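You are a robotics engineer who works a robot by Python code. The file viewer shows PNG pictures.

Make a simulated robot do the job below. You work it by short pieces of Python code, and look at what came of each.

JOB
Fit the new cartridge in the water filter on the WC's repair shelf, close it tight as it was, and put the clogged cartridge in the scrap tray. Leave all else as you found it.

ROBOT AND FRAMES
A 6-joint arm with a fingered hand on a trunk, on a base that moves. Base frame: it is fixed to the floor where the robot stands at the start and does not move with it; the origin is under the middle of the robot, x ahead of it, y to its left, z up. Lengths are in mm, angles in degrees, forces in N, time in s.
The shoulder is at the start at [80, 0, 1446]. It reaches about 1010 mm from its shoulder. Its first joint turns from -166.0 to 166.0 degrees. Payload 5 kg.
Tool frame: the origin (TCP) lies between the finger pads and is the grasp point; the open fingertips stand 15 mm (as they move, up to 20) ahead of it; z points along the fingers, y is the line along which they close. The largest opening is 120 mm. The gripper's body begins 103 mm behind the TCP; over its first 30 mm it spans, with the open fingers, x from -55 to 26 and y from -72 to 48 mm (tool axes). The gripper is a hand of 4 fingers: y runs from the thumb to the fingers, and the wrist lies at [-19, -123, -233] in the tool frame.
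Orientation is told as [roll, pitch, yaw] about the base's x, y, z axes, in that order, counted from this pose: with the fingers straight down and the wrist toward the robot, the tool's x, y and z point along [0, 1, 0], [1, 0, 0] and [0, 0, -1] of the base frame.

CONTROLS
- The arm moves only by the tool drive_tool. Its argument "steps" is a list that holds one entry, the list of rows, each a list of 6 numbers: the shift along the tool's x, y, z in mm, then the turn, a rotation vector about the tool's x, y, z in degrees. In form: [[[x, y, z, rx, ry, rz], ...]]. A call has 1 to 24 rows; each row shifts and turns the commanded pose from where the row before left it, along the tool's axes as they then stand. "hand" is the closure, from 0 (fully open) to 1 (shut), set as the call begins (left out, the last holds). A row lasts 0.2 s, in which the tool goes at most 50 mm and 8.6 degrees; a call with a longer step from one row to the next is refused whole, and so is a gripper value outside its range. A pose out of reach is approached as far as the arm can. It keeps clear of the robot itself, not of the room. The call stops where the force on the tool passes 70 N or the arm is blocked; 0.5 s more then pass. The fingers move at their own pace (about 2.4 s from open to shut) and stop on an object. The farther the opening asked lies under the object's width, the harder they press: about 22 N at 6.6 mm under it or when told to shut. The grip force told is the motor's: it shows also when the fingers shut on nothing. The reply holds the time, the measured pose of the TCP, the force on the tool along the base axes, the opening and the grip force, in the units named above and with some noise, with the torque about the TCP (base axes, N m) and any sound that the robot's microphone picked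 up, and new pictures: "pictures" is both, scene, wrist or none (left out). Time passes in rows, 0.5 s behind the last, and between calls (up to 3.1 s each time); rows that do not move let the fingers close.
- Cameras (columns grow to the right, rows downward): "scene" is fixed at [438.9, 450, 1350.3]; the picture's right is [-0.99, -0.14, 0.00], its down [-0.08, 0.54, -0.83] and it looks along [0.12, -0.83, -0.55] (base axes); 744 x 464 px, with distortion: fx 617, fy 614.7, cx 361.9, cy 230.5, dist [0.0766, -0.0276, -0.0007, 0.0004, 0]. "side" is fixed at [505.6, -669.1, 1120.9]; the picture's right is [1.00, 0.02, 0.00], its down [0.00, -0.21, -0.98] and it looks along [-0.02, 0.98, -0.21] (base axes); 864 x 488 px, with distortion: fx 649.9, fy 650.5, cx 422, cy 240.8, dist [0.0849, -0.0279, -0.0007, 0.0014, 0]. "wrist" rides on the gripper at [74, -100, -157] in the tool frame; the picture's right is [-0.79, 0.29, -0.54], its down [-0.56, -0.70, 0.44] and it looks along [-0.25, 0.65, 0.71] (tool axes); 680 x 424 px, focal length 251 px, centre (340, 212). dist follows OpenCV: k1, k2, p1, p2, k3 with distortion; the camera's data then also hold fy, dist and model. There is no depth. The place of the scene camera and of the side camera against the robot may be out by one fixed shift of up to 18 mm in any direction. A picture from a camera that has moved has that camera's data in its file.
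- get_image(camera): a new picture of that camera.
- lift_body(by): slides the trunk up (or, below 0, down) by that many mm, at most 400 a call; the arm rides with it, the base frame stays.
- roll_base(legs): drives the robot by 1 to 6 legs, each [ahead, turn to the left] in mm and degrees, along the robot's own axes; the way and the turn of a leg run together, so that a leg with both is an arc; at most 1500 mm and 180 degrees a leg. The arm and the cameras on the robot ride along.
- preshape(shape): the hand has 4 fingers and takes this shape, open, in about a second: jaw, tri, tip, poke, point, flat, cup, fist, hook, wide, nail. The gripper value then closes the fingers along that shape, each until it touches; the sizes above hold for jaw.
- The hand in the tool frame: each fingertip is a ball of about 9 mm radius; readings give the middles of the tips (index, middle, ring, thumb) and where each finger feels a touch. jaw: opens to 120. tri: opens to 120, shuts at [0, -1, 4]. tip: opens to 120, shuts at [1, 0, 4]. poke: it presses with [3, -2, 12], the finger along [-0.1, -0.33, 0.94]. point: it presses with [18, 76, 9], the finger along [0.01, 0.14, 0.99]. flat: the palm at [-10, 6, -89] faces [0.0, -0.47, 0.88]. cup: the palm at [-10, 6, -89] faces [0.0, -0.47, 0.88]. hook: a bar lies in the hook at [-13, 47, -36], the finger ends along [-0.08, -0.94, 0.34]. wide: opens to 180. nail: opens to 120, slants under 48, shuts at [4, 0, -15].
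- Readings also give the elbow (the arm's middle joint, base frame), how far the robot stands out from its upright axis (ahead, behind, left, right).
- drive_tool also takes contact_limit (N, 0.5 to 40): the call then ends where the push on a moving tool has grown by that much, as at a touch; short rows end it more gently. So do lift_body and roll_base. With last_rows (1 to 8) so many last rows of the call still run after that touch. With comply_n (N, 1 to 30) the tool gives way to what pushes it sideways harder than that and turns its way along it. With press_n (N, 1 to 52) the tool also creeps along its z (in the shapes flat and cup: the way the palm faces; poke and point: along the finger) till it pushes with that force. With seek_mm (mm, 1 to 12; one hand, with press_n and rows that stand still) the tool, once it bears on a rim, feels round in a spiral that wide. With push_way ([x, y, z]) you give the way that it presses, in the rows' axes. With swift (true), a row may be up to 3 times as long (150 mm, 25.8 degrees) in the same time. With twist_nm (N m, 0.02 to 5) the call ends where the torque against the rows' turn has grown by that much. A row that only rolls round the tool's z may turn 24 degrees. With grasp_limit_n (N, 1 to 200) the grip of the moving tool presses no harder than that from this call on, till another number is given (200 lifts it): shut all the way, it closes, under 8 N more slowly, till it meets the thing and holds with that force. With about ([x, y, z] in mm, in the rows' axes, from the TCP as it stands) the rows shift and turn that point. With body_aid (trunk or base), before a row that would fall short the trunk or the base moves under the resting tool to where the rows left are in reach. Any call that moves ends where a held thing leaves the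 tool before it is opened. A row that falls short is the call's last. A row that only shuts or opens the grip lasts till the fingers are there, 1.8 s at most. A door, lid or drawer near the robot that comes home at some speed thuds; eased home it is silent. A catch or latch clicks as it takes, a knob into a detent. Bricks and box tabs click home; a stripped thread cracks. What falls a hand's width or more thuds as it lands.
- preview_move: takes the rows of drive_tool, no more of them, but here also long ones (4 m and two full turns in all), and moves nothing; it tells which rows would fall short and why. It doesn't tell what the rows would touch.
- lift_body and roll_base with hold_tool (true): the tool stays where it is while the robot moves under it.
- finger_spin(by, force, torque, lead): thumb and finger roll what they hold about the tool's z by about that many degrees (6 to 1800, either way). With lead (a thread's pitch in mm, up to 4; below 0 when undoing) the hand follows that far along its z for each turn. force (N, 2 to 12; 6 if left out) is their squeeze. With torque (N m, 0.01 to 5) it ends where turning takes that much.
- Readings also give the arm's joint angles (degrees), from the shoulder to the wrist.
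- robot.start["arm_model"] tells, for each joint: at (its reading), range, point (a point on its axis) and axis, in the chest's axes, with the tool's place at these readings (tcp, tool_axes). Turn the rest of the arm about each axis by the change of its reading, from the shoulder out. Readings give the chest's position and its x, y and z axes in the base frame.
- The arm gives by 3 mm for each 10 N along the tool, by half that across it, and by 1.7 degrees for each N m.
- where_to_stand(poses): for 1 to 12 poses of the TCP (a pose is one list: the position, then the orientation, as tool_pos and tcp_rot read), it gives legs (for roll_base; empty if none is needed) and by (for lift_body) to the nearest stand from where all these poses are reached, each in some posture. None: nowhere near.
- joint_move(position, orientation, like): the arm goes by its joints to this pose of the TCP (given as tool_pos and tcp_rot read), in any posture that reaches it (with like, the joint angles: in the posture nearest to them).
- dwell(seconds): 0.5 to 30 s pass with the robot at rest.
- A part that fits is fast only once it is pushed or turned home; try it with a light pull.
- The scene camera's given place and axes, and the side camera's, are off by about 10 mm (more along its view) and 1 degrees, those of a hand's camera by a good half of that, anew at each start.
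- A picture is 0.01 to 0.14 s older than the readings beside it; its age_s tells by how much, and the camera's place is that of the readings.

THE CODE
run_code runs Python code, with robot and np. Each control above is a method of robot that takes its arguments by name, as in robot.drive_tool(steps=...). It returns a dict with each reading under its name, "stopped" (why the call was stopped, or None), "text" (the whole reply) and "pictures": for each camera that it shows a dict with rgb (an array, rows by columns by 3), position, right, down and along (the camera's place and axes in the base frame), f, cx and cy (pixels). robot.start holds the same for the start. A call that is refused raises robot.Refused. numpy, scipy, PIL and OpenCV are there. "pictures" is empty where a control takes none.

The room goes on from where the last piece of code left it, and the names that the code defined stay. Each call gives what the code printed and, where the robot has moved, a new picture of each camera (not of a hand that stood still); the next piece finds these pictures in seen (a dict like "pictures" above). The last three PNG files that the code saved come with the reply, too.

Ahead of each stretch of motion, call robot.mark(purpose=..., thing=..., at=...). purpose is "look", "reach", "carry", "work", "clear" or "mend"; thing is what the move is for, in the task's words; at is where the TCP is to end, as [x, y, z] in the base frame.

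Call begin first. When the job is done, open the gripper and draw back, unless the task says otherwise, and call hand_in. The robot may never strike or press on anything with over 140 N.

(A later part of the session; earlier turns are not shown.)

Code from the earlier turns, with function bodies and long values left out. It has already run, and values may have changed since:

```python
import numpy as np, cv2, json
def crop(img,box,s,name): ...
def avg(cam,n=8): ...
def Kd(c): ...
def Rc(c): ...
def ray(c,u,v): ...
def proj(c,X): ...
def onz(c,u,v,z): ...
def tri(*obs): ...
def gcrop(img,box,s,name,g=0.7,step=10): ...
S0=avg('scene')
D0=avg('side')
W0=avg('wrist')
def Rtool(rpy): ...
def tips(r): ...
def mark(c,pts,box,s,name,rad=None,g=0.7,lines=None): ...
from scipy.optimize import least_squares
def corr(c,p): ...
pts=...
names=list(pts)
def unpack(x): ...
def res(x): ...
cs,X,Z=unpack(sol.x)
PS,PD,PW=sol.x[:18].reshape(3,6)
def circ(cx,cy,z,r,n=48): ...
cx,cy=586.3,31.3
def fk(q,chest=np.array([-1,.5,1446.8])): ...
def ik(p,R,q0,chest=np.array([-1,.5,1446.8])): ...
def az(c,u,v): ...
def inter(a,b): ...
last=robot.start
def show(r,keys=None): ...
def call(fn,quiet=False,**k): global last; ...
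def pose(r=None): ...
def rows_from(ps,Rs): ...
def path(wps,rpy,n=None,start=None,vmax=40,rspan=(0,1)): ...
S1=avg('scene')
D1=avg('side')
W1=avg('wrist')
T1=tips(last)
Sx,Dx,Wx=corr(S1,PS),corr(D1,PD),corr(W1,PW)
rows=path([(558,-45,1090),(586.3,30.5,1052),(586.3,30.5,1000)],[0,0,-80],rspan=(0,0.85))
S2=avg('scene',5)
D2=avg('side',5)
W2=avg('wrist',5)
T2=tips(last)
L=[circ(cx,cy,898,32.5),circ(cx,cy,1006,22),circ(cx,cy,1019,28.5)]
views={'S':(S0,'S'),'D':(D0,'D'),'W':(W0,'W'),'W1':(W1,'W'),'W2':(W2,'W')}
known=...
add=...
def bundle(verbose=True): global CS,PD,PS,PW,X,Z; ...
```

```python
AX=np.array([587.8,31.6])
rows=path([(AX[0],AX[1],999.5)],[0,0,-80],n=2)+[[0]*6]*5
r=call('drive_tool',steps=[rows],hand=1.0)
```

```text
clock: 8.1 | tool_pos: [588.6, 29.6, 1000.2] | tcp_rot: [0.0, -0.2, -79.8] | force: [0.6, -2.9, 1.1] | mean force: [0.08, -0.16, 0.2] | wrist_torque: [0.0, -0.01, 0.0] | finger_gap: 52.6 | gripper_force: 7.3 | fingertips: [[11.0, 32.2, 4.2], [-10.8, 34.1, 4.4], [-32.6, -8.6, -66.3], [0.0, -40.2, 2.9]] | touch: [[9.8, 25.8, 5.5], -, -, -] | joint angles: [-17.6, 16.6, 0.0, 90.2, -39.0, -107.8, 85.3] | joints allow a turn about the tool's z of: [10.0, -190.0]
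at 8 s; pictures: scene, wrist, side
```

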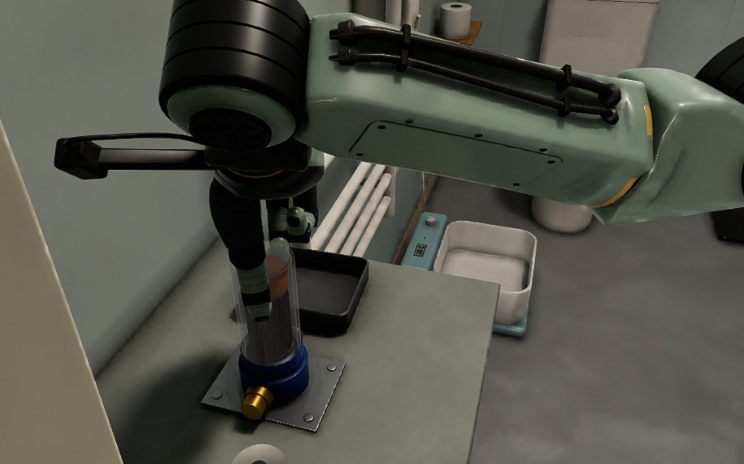

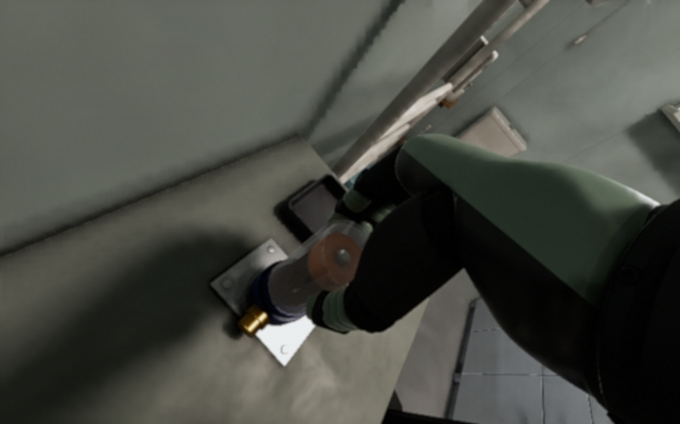

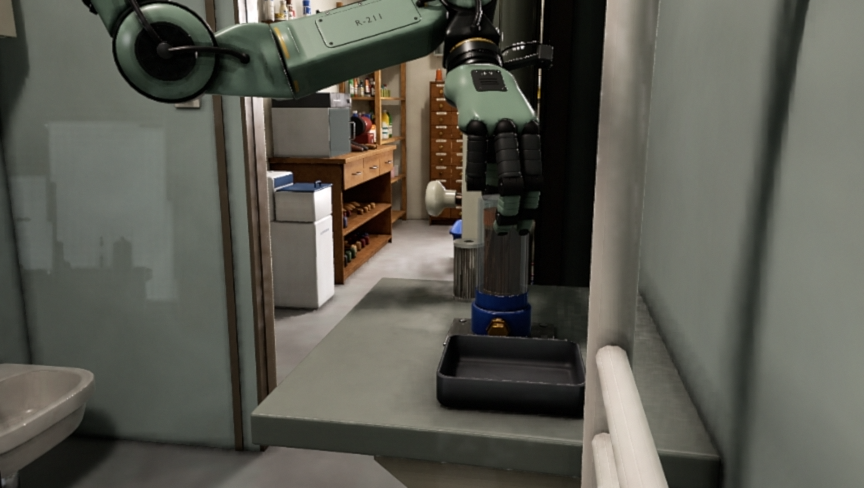

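```python
r=call('dwell',seconds=0.6)
```

```text
clock: 8.7 | tool_pos: [588.3, 30.0, 999.8] | tcp_rot: [0.0, -0.2, -79.8] | force: [-0.2, -0.9, 0.1] | mean force: [0.2, -1.13, 0.13] | wrist_torque: [0.06, 0.03, -0.04] | finger_gap: 48.1 | gripper_force: 21.5 | fingertips: [[11.9, 31.3, 5.5], [-11.4, 32.3, 4.3], [-32.3, -7.6, -69.7], [-0.6, -37.0, 3.3]] | touch: [[10.0, 25.0, 5.3], [-10.5, 25.9, 4.1], -, [0.2, -29.8, 3.0]] | joint angles: [-17.6, 16.6, 0.0, 90.2, -39.0, -107.8, 85.4]
at 9 s; pictures: scene, wrist, side
```

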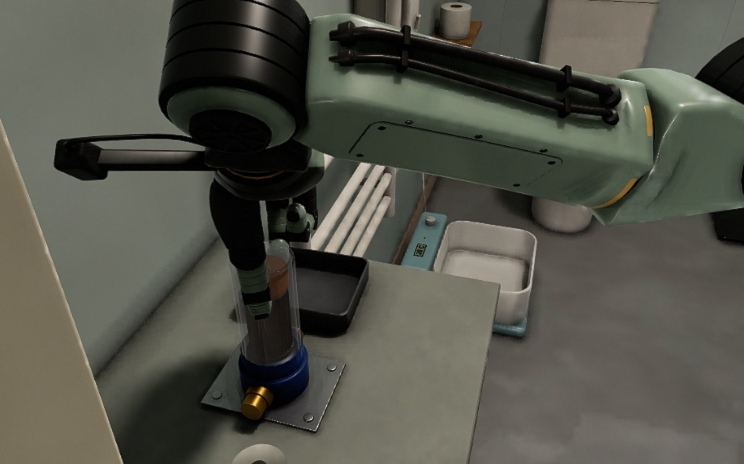

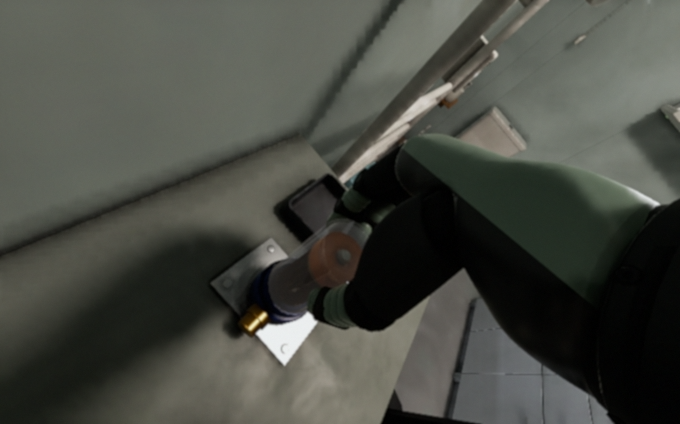

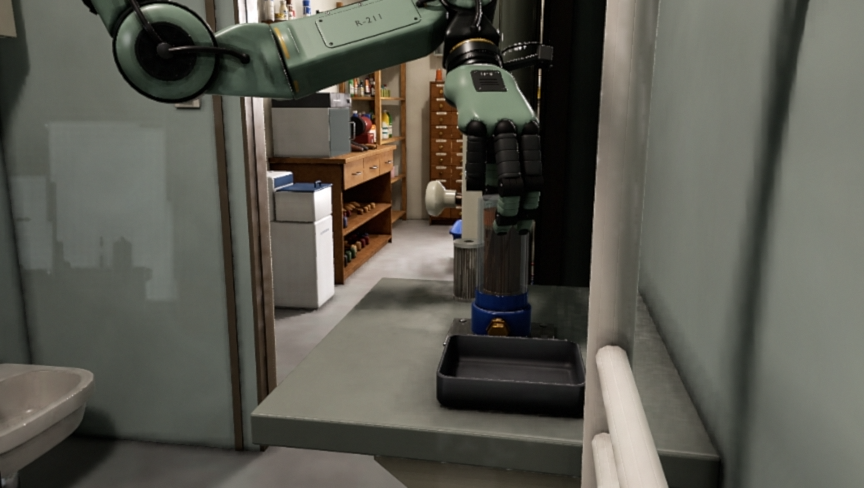

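```python
robot.mark(purpose='work',thing='filter bowl',at=[588,31,1001])
ABOUT=[0,-1.3,0]
def brief(r): print(r['clock'],r['tool_pos'],r['tcp_rot'],'F',r['force'],'T',r['wrist_torque'],'gap',r['finger_gap'],r['gripper_force'],r['fingertips'][0],r['fingertips'][1],r['fingertips'][3],r['stopped'],[l for l in r['text'].split('\n') if 'sound' in l or 'hear' in l])
tq=[]
for i in range(5):
    r=call('drive_tool',quiet=True,steps=[[[0,0,0,0,0,-2.5]]],about=ABOUT); brief(r)
    tq.append(abs(r['wrist_torque'][2]))
    if len(tq)>1 and tq[-1]<tq[-2]+0.02: break
```

```text
9.4 [588.1, 29.6, 1000.1] [-0.1, -0.1, -77.6] F [-1.5, -0.6, -0.2] T [0.02, 0.04, -0.18] gap 46.8 21.6 [11.4, 31.3, 4.3] [-12.3, 30.9, 4.2] [2.4, -37.4, 2.2] None []
10.4 [587.1, 30.2, 1000.9] [-0.2, -0.1, -75.6] F [-2.7, -1.5, -2.3] T [-0.08, 0.03, -0.38] gap 46.3 22.3 [11.4, 31.3, 4.3] [-11.9, 31.3, 4.9] [2.9, -36.9, 2.3] None []
11.0 [587.3, 30.0, 1001.1] [0.0, -0.2, -72.9] F [0.1, -1.1, -3.6] T [-0.02, 0.04, -0.41] gap 45.5 22.8 [11.4, 31.3, 4.3] [-11.9, 31.3, 4.9] [2.5, -36.8, 4.2] None []
11.4 [588.5, 30.2, 1001.1] [-0.1, -0.1, -70.6] F [1.0, -1.3, -2.1] T [0.01, -0.02, -0.38] gap 45.7 21.8 [11.4, 31.3, 4.3] [-11.9, 31.3, 4.9] [1.6, -36.5, 2.5] None []
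at 11 s; pictures: scene, wrist, side
```

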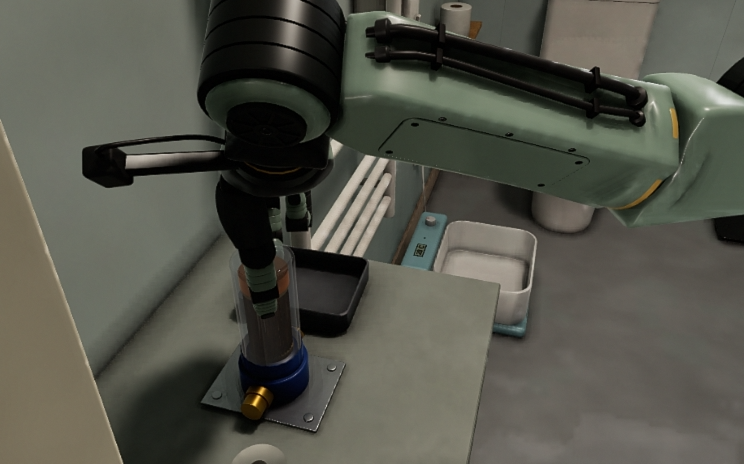

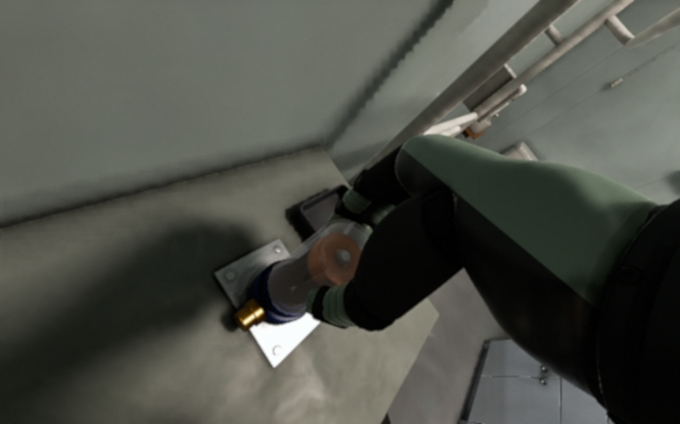

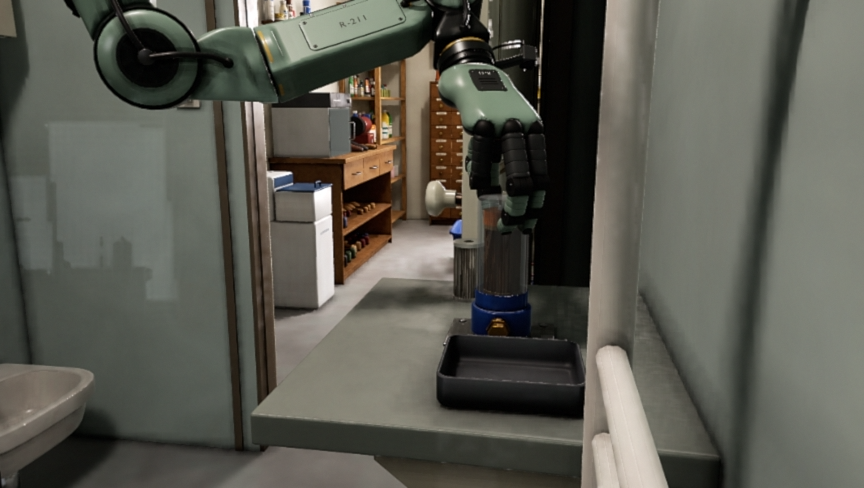

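```python
r=call('drive_tool',quiet=True,steps=[[[0,0,0,0,0,-5]]*6],about=ABOUT); brief(r)
print(r['text'])
```

```text
12.9 [591.5, 31.6, 1000.2] [0.0, -0.3, -39.4] F [3.6, 1.3, -1.4] T [-0.02, -0.04, 0.0] gap 45.4 21.6 [12.3, 29.9, 4.9] [-11.3, 32.2, 5.2] [-3.5, -37.2, 2.7] None []
clock: 12.9
tool_pos: [591.5, 31.6, 1000.2]
tcp_rot: [0.0, -0.3, -39.4]
force: [3.6, 1.3, -1.4]
wrist_torque: [-0.02, -0.04, 0.0]
finger_gap: 45.4
gripper_force: 21.6
shape: tri
fingertips: [[12.3, 29.9, 4.9], [-11.3, 32.2, 5.2], [-32.2, -4.3, -76.6], [-3.5, -37.2, 2.7]]
touch: [[8.4, 23.7, 5.0], [-8.8, 25.2, 4.9], -, [-3.9, -29.9, 3.2]]
joint angles: [-13.4, 5.9, 0.0, 104.8, -29.0, -86.4, 48.4]
elbow: [160.4, 16.8, 1151.6]
joints allow a turn about the tool's z of: [50.0, -150.0]
trunk travel left (down, up): [-830.0, 10.0]
robot x, y, heading: [-1.1, 0.3, -0.0]
stands out: [652.0, 296.0, 338.0, 338.0]
chest position: [1.4, 0.7, 1550.3]
chest axes: [[1.0, 0.0002, -0.0007], [-0.0002, 1.0, -0.0003], [0.0007, 0.0003, 1.0]]
at 13 s; pictures: scene, wrist, side
```

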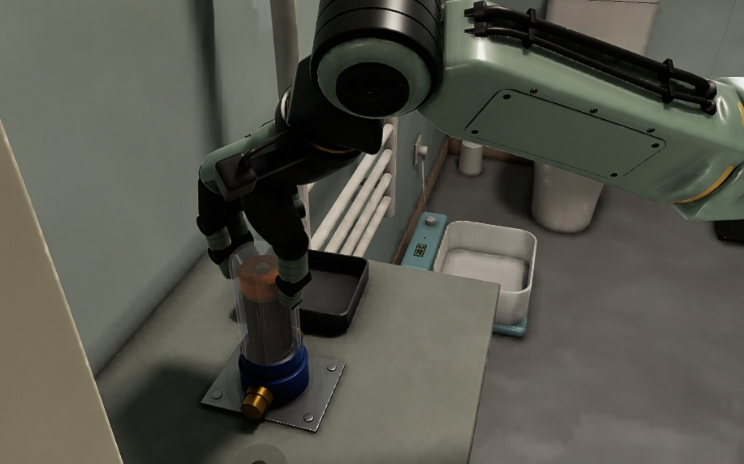

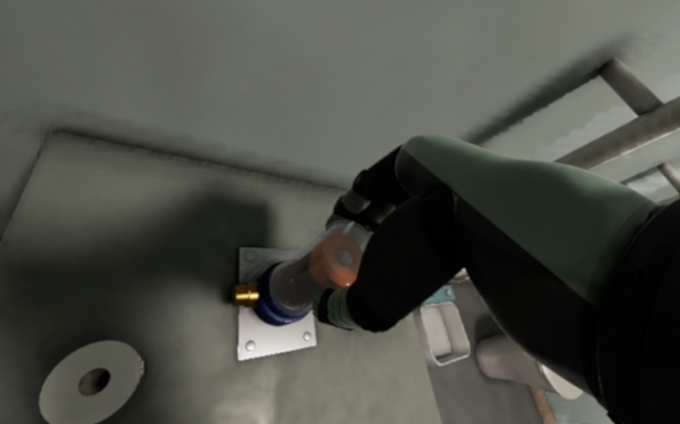

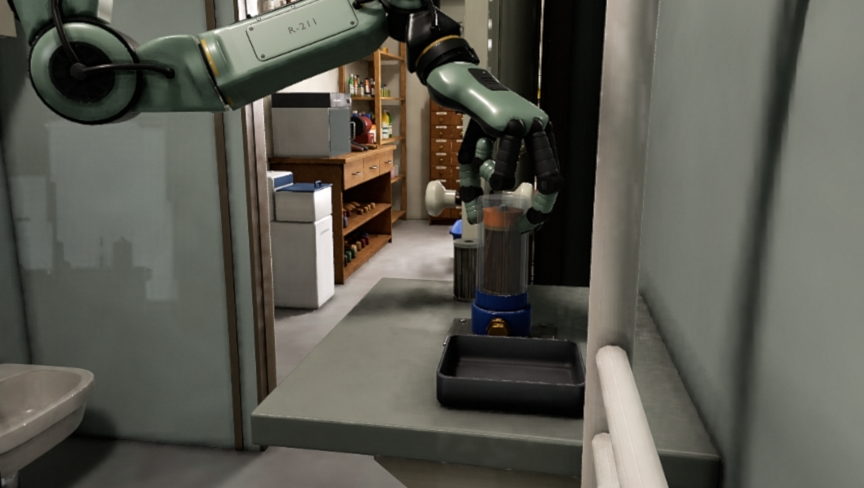

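```python
def turn_rows(deg,dz,step=9):
    # deg: base yaw change (+ = anticlockwise from above), dz: rise
    n=int(np.ceil(abs(deg)/step))+1
    w=np.ones(n); w[0]=w[-1]=.5; w/=w.sum()
    return [[0,0,float(-dz*a),0,0,float(-deg*a)] for a in w]
r=call('drive_tool',steps=[turn_rows(140,3.0)+[[0]*6]*2],about=ABOUT)
D3=avg('side',5)
im=np.hstack([D1['rgb'][180:340,455:550],D3['rgb'][180:340,455:550]])
gcrop(im,(0,0,190,160),6,'a.png')
```

```text
clock: 16.8 | tool_pos: [586.7, 33.4, 1001.6] | tcp_rot: [-0.1, -0.3, 100.4] | force: [-1.4, 3.5, -6.8] | mean force: [-1.77, 2.8, -6.84] | wrist_torque: [0.05, 0.0, -0.02] | finger_gap: 44.8 | gripper_force: 21.9 | fingertips: [[12.1, 31.2, 4.7], [-11.9, 32.1, 4.6], [-32.2, -4.3, -76.6], [1.5, -37.3, 3.6]] | touch: [[10.6, 25.4, 5.4], [-10.3, 26.0, 4.9], -, [-0.2, -30.1, 3.4]] | joint angles: [8.9, 26.2, 0.0, 75.8, 37.9, -111.1, -98.2] | joints allow a turn about the tool's z of: [190.0, -10.0]
at 17 s; pictures: scene, wrist, side, a.png
```

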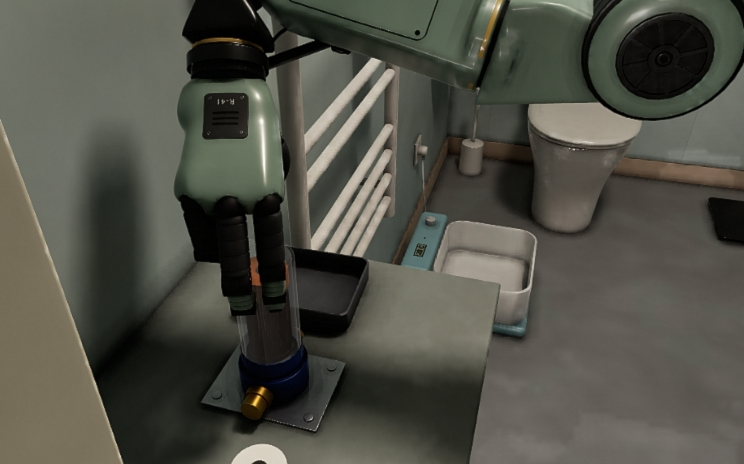

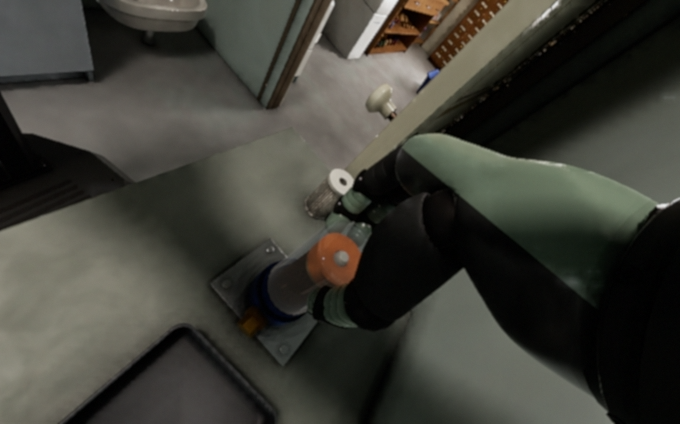

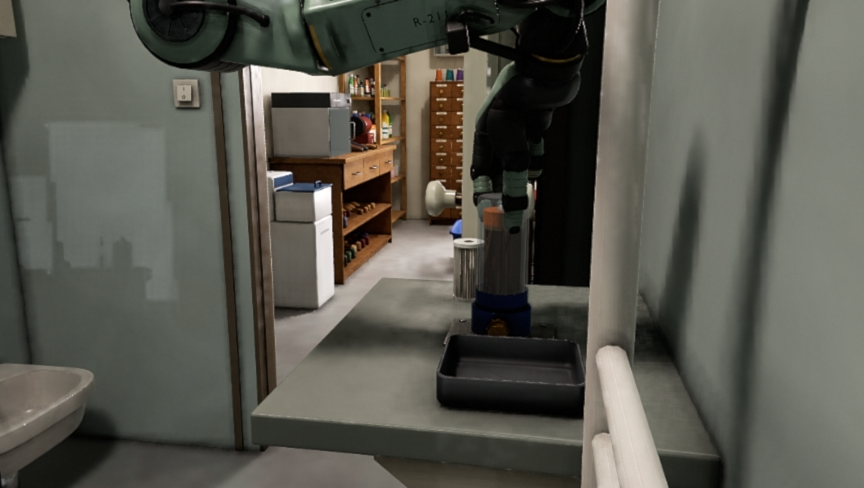

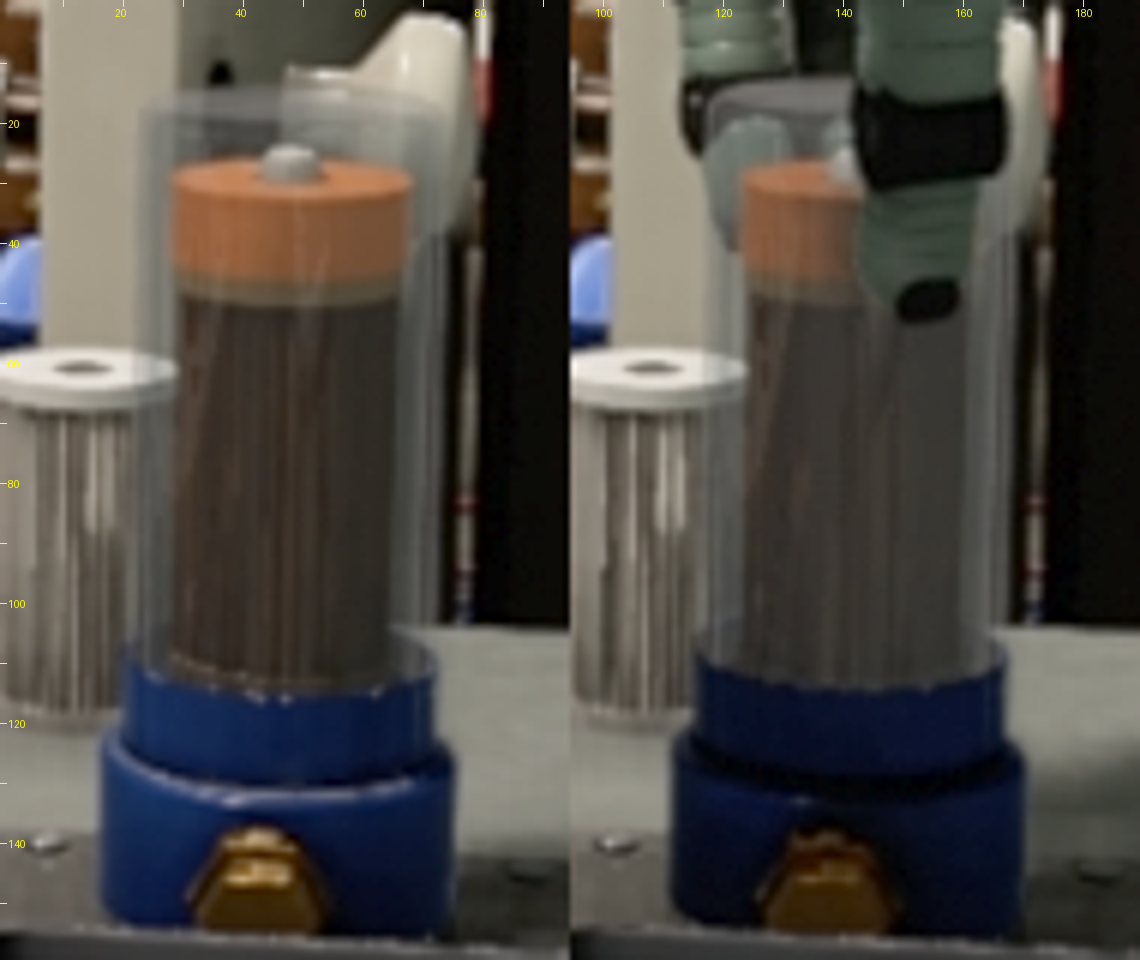

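```python
def regrip(deg,dz=0,hand=0.38):
    r=call('drive_tool',quiet=True,steps=[[[0]*6]],hand=hand); brief(r)
    r=call('drive_tool',quiet=True,steps=[turn_rows(deg,dz,15)],about=ABOUT); brief(r)
    r=call('drive_tool',quiet=True,steps=[[[0]*6]],hand=1.0); brief(r)
    return r
robot.mark(purpose='work',thing='filter bowl',at=[588,31,1002])
r=regrip(-180,-1.4)
print(r['text'])
```

```text
19.9 [587.2, 33.3, 1001.7] [-0.1, -0.3, 100.4] F [0.2, 0.4, 0.5] T [0.0, -0.03, -0.01] gap 75.4 0.0 [12.2, 45.3, 5.0] [-10.9, 45.2, 4.7] [0.1, -47.7, 4.5] None []
23.0 [587.8, 30.7, 1002.9] [0.1, 0.0, -79.9] F [-0.2, -0.5, -0.2] T [-0.01, -0.04, 0.04] gap 75.4 0.1 [12.2, 45.3, 5.0] [-10.9, 45.2, 4.7] [0.1, -47.7, 4.5] None []
24.5 [588.5, 29.7, 1004.0] [-0.2, 0.1, -79.8] F [0.3, -2.2, -0.4] T [0.04, 0.01, 0.0] gap 50.8 19.9 [12.2, 31.3, 5.1] [-11.5, 31.8, 5.7] [-0.3, -40.1, 4.2] None []
clock: 24.5
tool_pos: [588.5, 29.7, 1004.0]
tcp_rot: [-0.2, 0.1, -79.8]
force: [0.3, -2.2, -0.4]
mean force: [0.25, -0.29, 0.09]
wrist_torque: [0.04, 0.01, 0.0]
finger_gap: 50.8
gripper_force: 19.9
shape: tri
fingertips: [[12.2, 31.3, 5.1], [-11.5, 31.8, 5.7], [-32.7, -8.0, -65.4], [-0.3, -40.1, 4.2]]
touch: [[8.7, 23.7, 5.0], [-9.3, 24.7, 4.8], -, [-0.9, -31.0, 3.7]]
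joint angles: [-17.4, 16.7, 0.0, 90.6, -38.9, -108.2, 84.8]
elbow: [226.7, 45.2, 1172.6]
joints allow a turn about the tool's z of: [10.0, -190.0]
trunk travel left (down, up): [-830.0, 10.0]
robot x, y, heading: [-1.1, 0.3, -0.0]
stands out: [657.0, 296.0, 338.0, 338.0]
chest position: [-0.2, -0.2, 1550.0]
chest axes: [[1.0, -0.0002, -0.0002], [0.0002, 1.0, 0.0003], [0.0002, -0.0003, 1.0]]
at 25 s; pictures: scene, wrist, side
```

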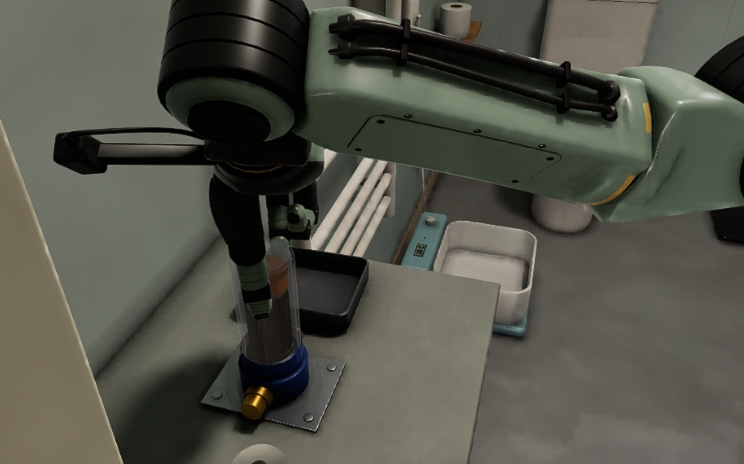

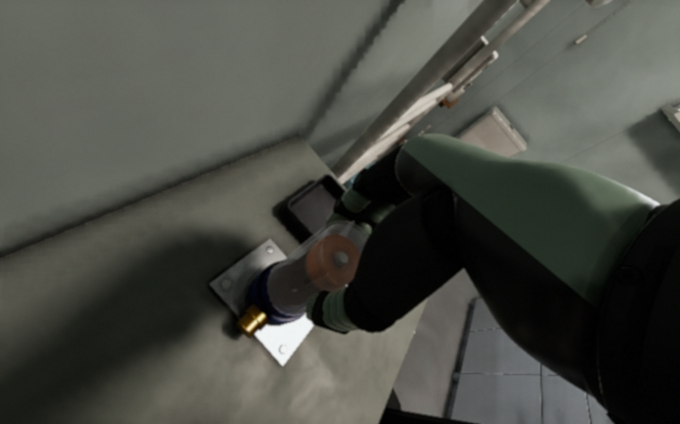

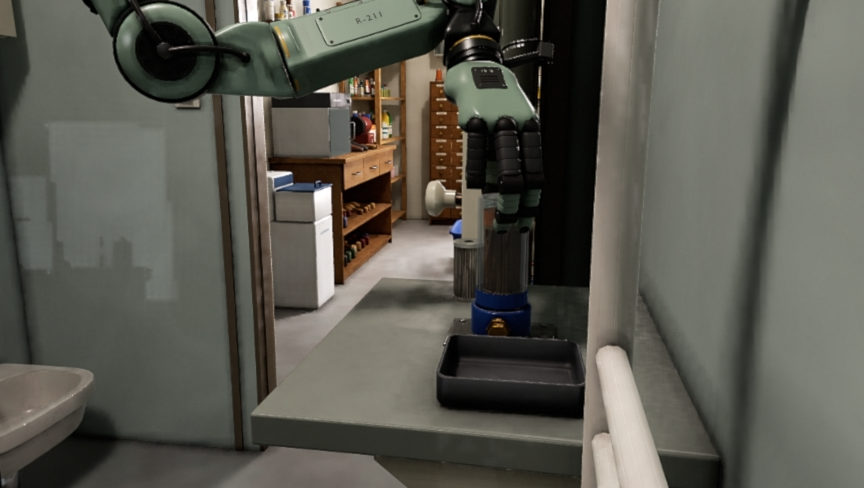

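```python
r=call('drive_tool',steps=[turn_rows(180,3.5,10)+[[0]*6]*2],about=ABOUT)
D4=avg('side',5)
im=np.hstack([D1['rgb'][180:340,455:550],D4['rgb'][180:340,455:550]])
gcrop(im,(0,0,190,160),6,'a.png')
```

```text
clock: 28.9 | tool_pos: [586.7, 34.4, 1004.6] | tcp_rot: [-0.2, -0.1, 100.4] | force: [0.3, 3.5, -1.4] | mean force: [-1.33, 2.83, -1.31] | wrist_torque: [0.12, 0.05, -0.04] | finger_gap: 45.6 | gripper_force: 21.8 | fingertips: [[11.3, 29.0, 5.2], [-10.9, 31.0, 6.1], [-33.1, -4.2, -78.2], [0.1, -36.9, 3.0]] | touch: [[9.7, 25.7, 6.1], [-10.1, 25.3, 5.2], -, [-0.9, -30.8, 1.8]] | joint angles: [8.8, 26.2, 0.0, 76.3, 37.8, -111.4, -97.8] | joints allow a turn about the tool's z of: [190.0, -10.0]
at 29 s; pictures: scene, wrist, side, a.png
```

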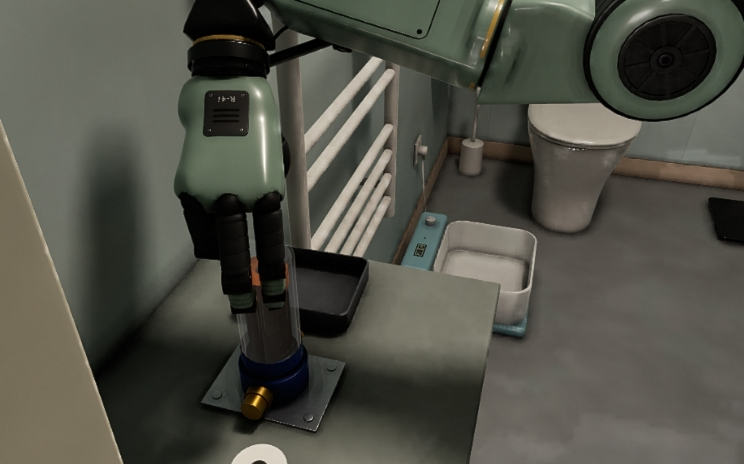

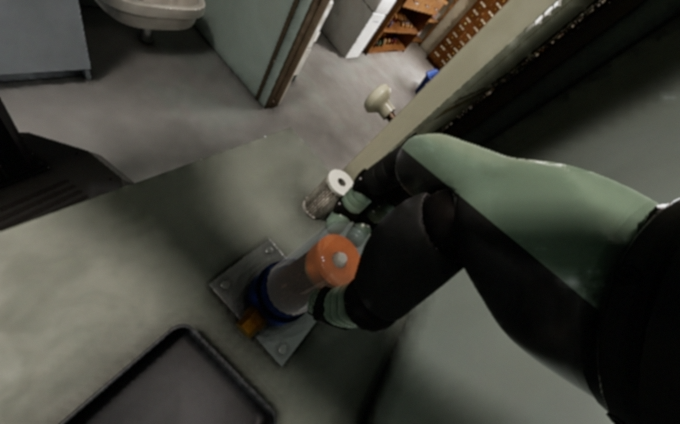

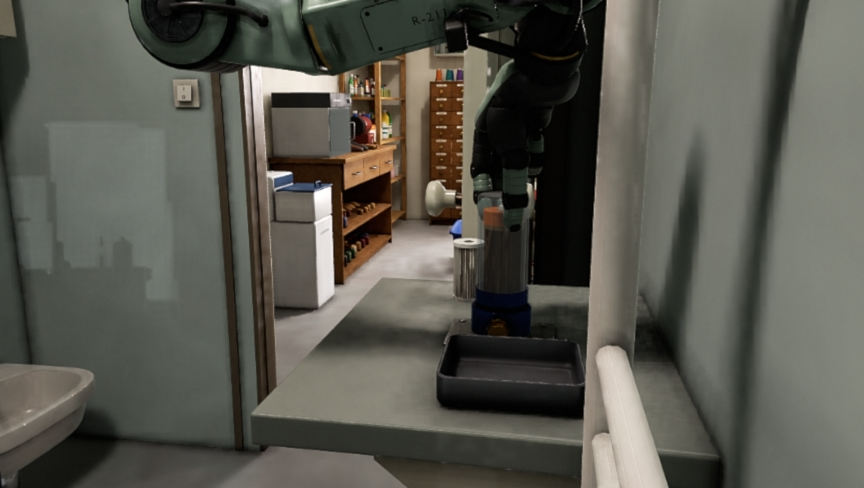

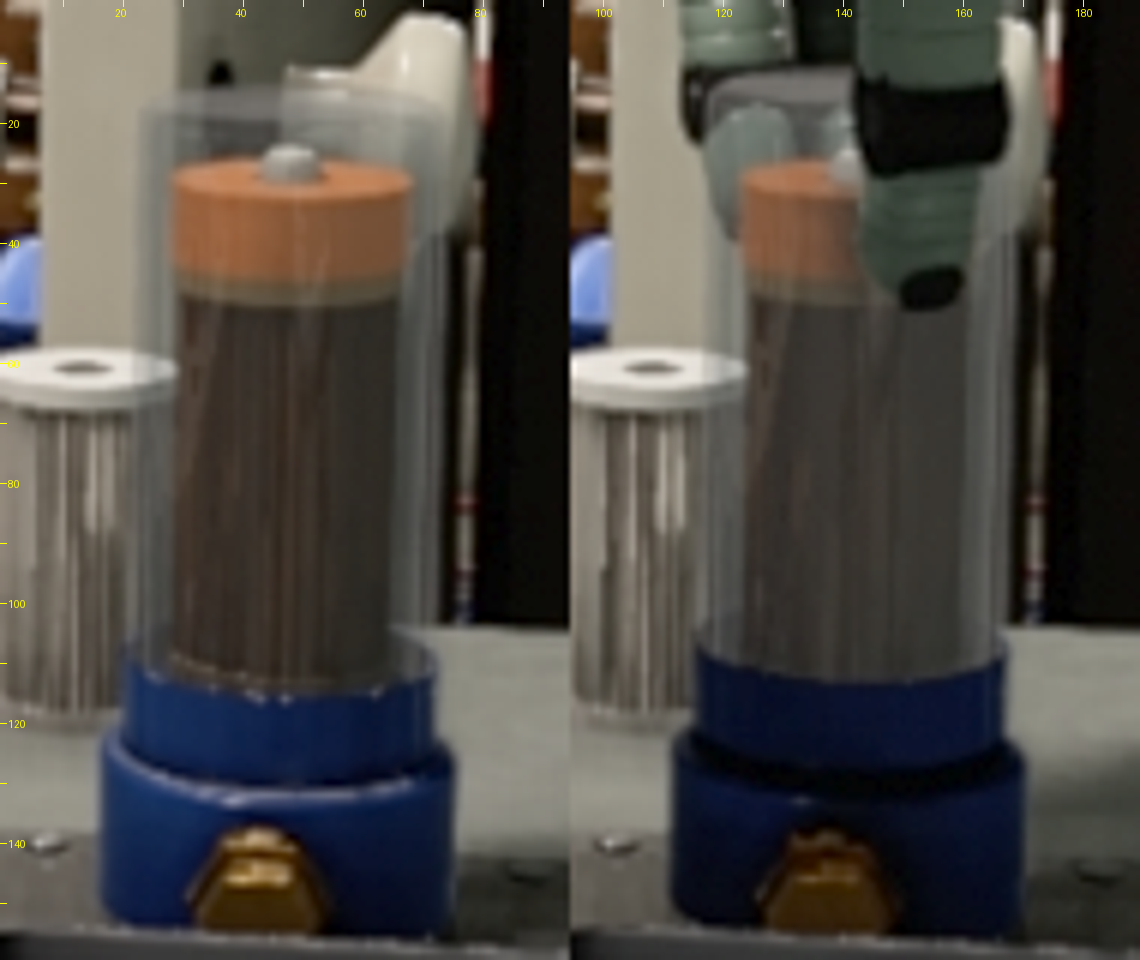

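```python
r=call('drive_tool',steps=[[[0,0,-1.5,0,0,0]]*3],contact_limit=5)
```

```text
clock: 29.9 | tool_pos: [586.8, 34.4, 1004.3] | tcp_rot: [-0.1, -0.3, 100.6] | force: [-1.0, 2.6, -0.9] | wrist_torque: [0.09, 0.02, -0.08] | finger_gap: 45.4 | gripper_force: 21.8 | fingertips: [[11.3, 29.0, 5.2], [-10.9, 31.0, 6.1], [-33.1, -4.2, -78.2], [0.1, -36.9, 3.0]] | touch: [[9.8, 25.0, 5.1], [-9.4, 25.1, 4.6], -, [-0.8, -30.6, 2.7]] | joint angles: [8.9, 26.3, 0.0, 75.9, 37.9, -111.4, -98.1] | joints allow a turn about the tool's z of: [190.0, -10.0] | stopped in row 2: the force on the tool changed by as much as was asked; the commanded pose now lies on the row's line, as far along as the tool got
at 30 s; pictures: scene, wrist, side
```

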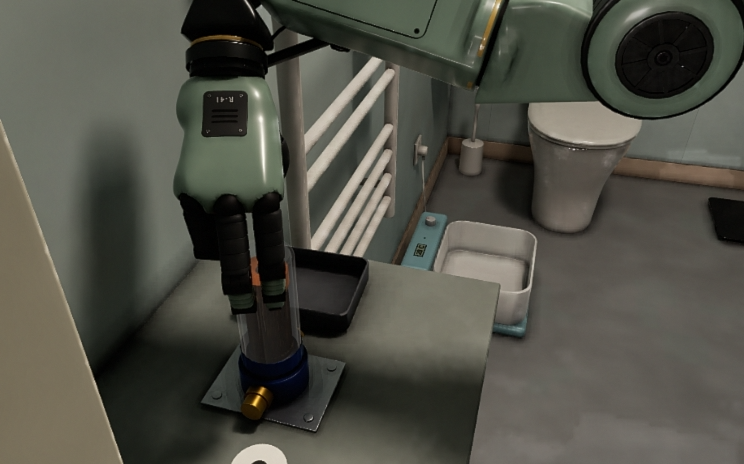

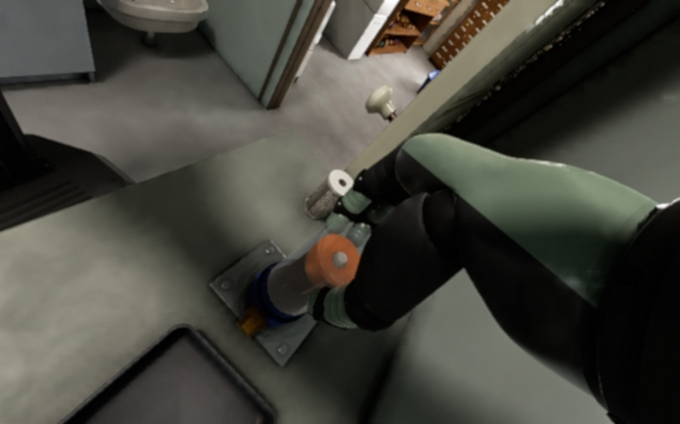

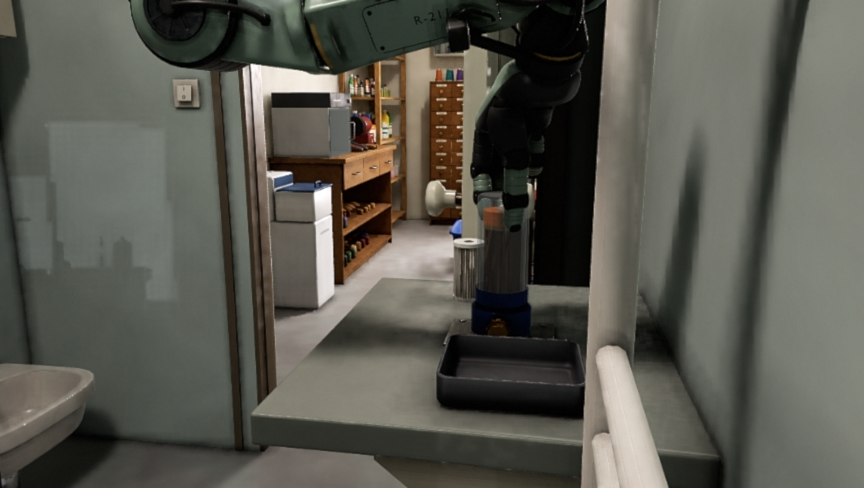

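```python
robot.mark(purpose='work',thing='filter bowl',at=[587,33,1006])
r=regrip(-180,-2.5)
r=call('drive_tool',steps=[turn_rows(180,5.5,10)+[[0]*6]*2],about=ABOUT)
D4=avg('side',5)
im=np.hstack([D1['rgb'][180:340,455:550],D4['rgb'][180:340,455:550]])
gcrop(im,(0,0,190,160),6,'a.png')
```

```text
31.4 [587.4, 32.5, 1004.8] [0.0, -0.2, 100.4] F [0.2, -0.3, -0.1] T [-0.01, 0.0, 0.01] gap 74.2 0.0 [10.0, 46.3, 4.6] [-11.2, 47.4, 5.1] [0.3, -48.1, 3.8] None []
34.5 [588.1, 29.7, 1002.1] [0.4, -0.3, -79.8] F [0.1, 0.2, -0.7] T [0.04, 0.0, -0.04] gap 74.4 0.1 [10.0, 46.3, 4.6] [-11.2, 47.4, 5.1] [0.3, -48.1, 3.8] None []
36.0 [587.9, 30.1, 1001.8] [0.2, -0.1, -79.6] F [-0.3, -0.1, 0.2] T [-0.03, -0.02, 0.0] gap 48.7 22.4 [11.3, 31.9, 4.5] [-10.4, 32.1, 4.6] [-0.1, -36.6, 2.6] None []
clock: 40.4 | tool_pos: [588.6, 33.0, 1005.7] | tcp_rot: [0.0, -0.4, 100.7] | force: [1.9, 3.1, -6.6] | mean force: [1.38, 3.23, -7.2] | wrist_torque: [0.02, -0.01, 0.01] | finger_gap: 45.3 | gripper_force: 22.1 | fingertips: [[10.4, 30.2, 5.1], [-10.8, 30.6, 4.5], [-33.7, -4.5, -77.3], [-0.2, -36.9, 4.0]] | touch: [[9.3, 24.4, 5.1], [-7.4, 26.3, 5.5], -, [-0.2, -30.1, 4.3]] | joint angles: [8.9, 26.4, 0.0, 76.0, 38.1, -111.6, -98.0] | joints allow a turn about the tool's z of: [190.0, -10.0]
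at 40 s; pictures: scene, wrist, side, a.png
```

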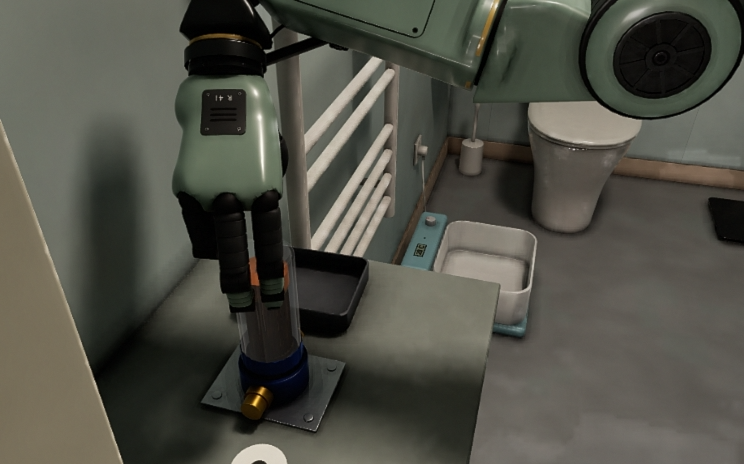

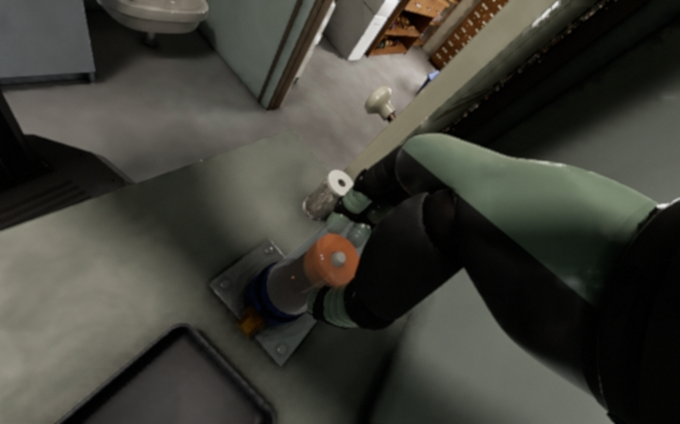

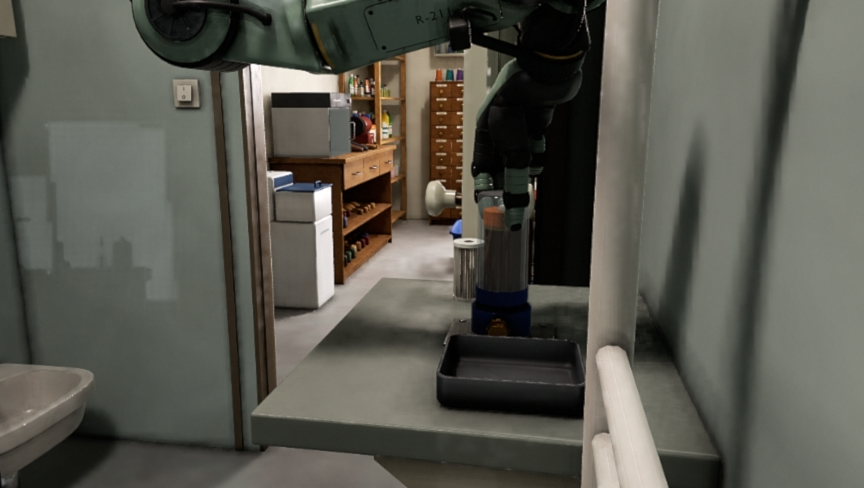

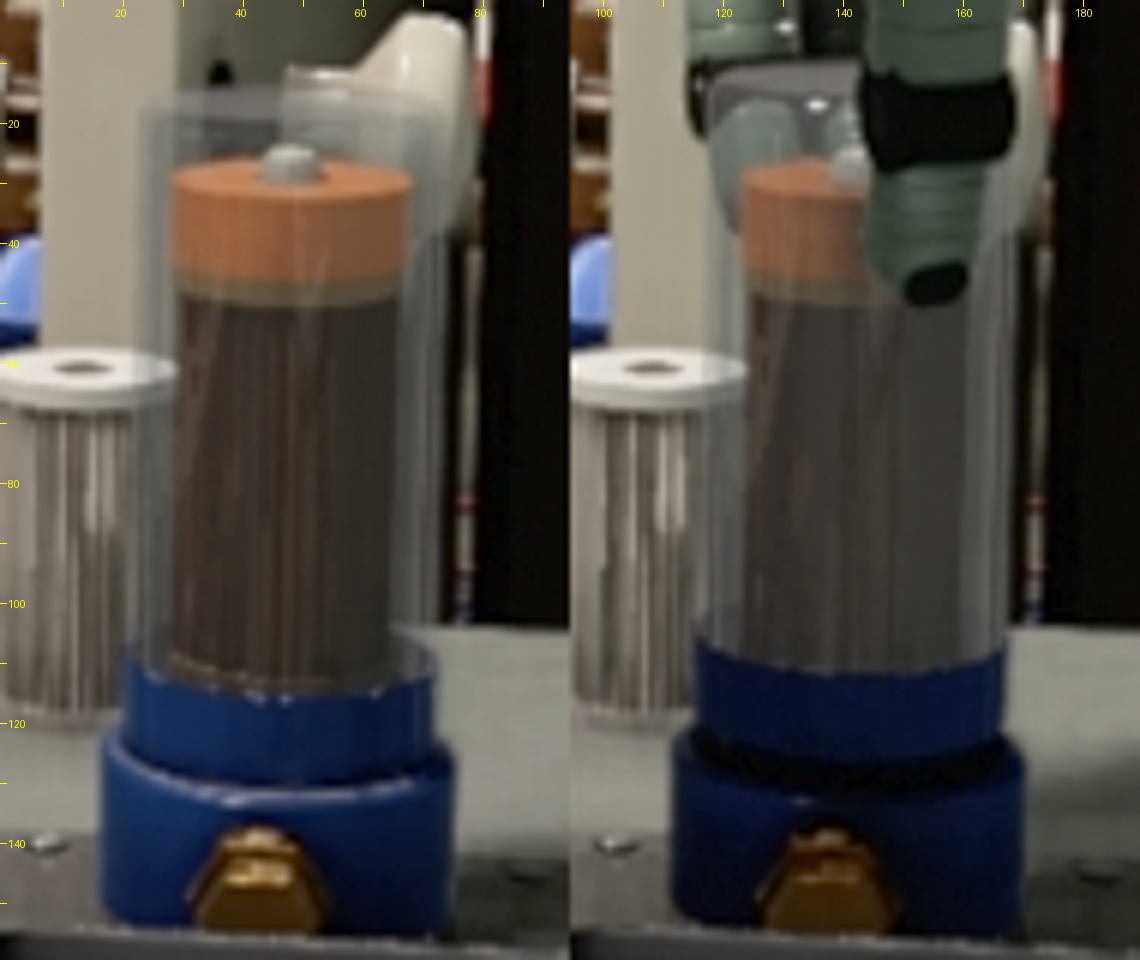

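```python
robot.mark(purpose='work',thing='filter bowl',at=[587,33,1008])
r=regrip(-180,-4)
r=call('drive_tool',steps=[turn_rows(180,5.5,10)+[[0]*6]*2],about=ABOUT)
D4=avg('side',5)
im=np.hstack([D1['rgb'][180:340,455:550],D4['rgb'][180:340,455:550]])
gcrop(im,(0,0,190,160),6,'a.png')
```

```text
43.2 [587.7, 33.7, 1005.1] [-0.1, -0.6, 100.9] F [0.6, -0.2, -0.1] T [-0.02, -0.03, 0.0] gap 75.4 0.0 [12.4, 45.6, 4.5] [-12.2, 47.5, 4.8] [0.6, -47.8, 4.1] None []
46.3 [588.9, 30.8, 1004.4] [0.4, 0.1, -79.9] F [0.6, -0.3, 0.3] T [-0.04, 0.02, -0.04] gap 74.8 0.0 [12.4, 45.6, 4.5] [-11.8, 46.3, 5.0] [0.6, -47.8, 4.1] None []
47.8 [588.6, 30.8, 1004.3] [0.1, 0.4, -79.7] F [-0.6, -1.3, -0.2] T [-0.01, -0.02, -0.02] gap 47.7 22.0 [12.3, 32.2, 5.3] [-11.8, 31.5, 5.7] [-0.2, -37.0, 4.5] None []
clock: 52.1 | tool_pos: [588.4, 33.5, 1007.3] | tcp_rot: [0.0, 0.0, 100.3] | force: [-0.1, -2.4, -8.5] | mean force: [-0.55, -1.38, -9.11] | wrist_torque: [0.07, 0.01, -0.01] | finger_gap: 43.9 | gripper_force: 22.0 | fingertips: [[12.6, 30.3, 5.0], [-12.1, 31.4, 5.0], [-33.1, -4.2, -77.1], [-0.2, -37.0, 4.5]] | touch: [[9.0, 25.1, 5.1], [-9.1, 26.3, 4.5], -, [-0.3, -30.1, 4.2]] | joint angles: [8.7, 26.2, 0.0, 76.7, 37.7, -111.6, -97.4] | joints allow a turn about the tool's z of: [190.0, 0.0]
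at 52 s; pictures: scene, wrist, side, a.png
```

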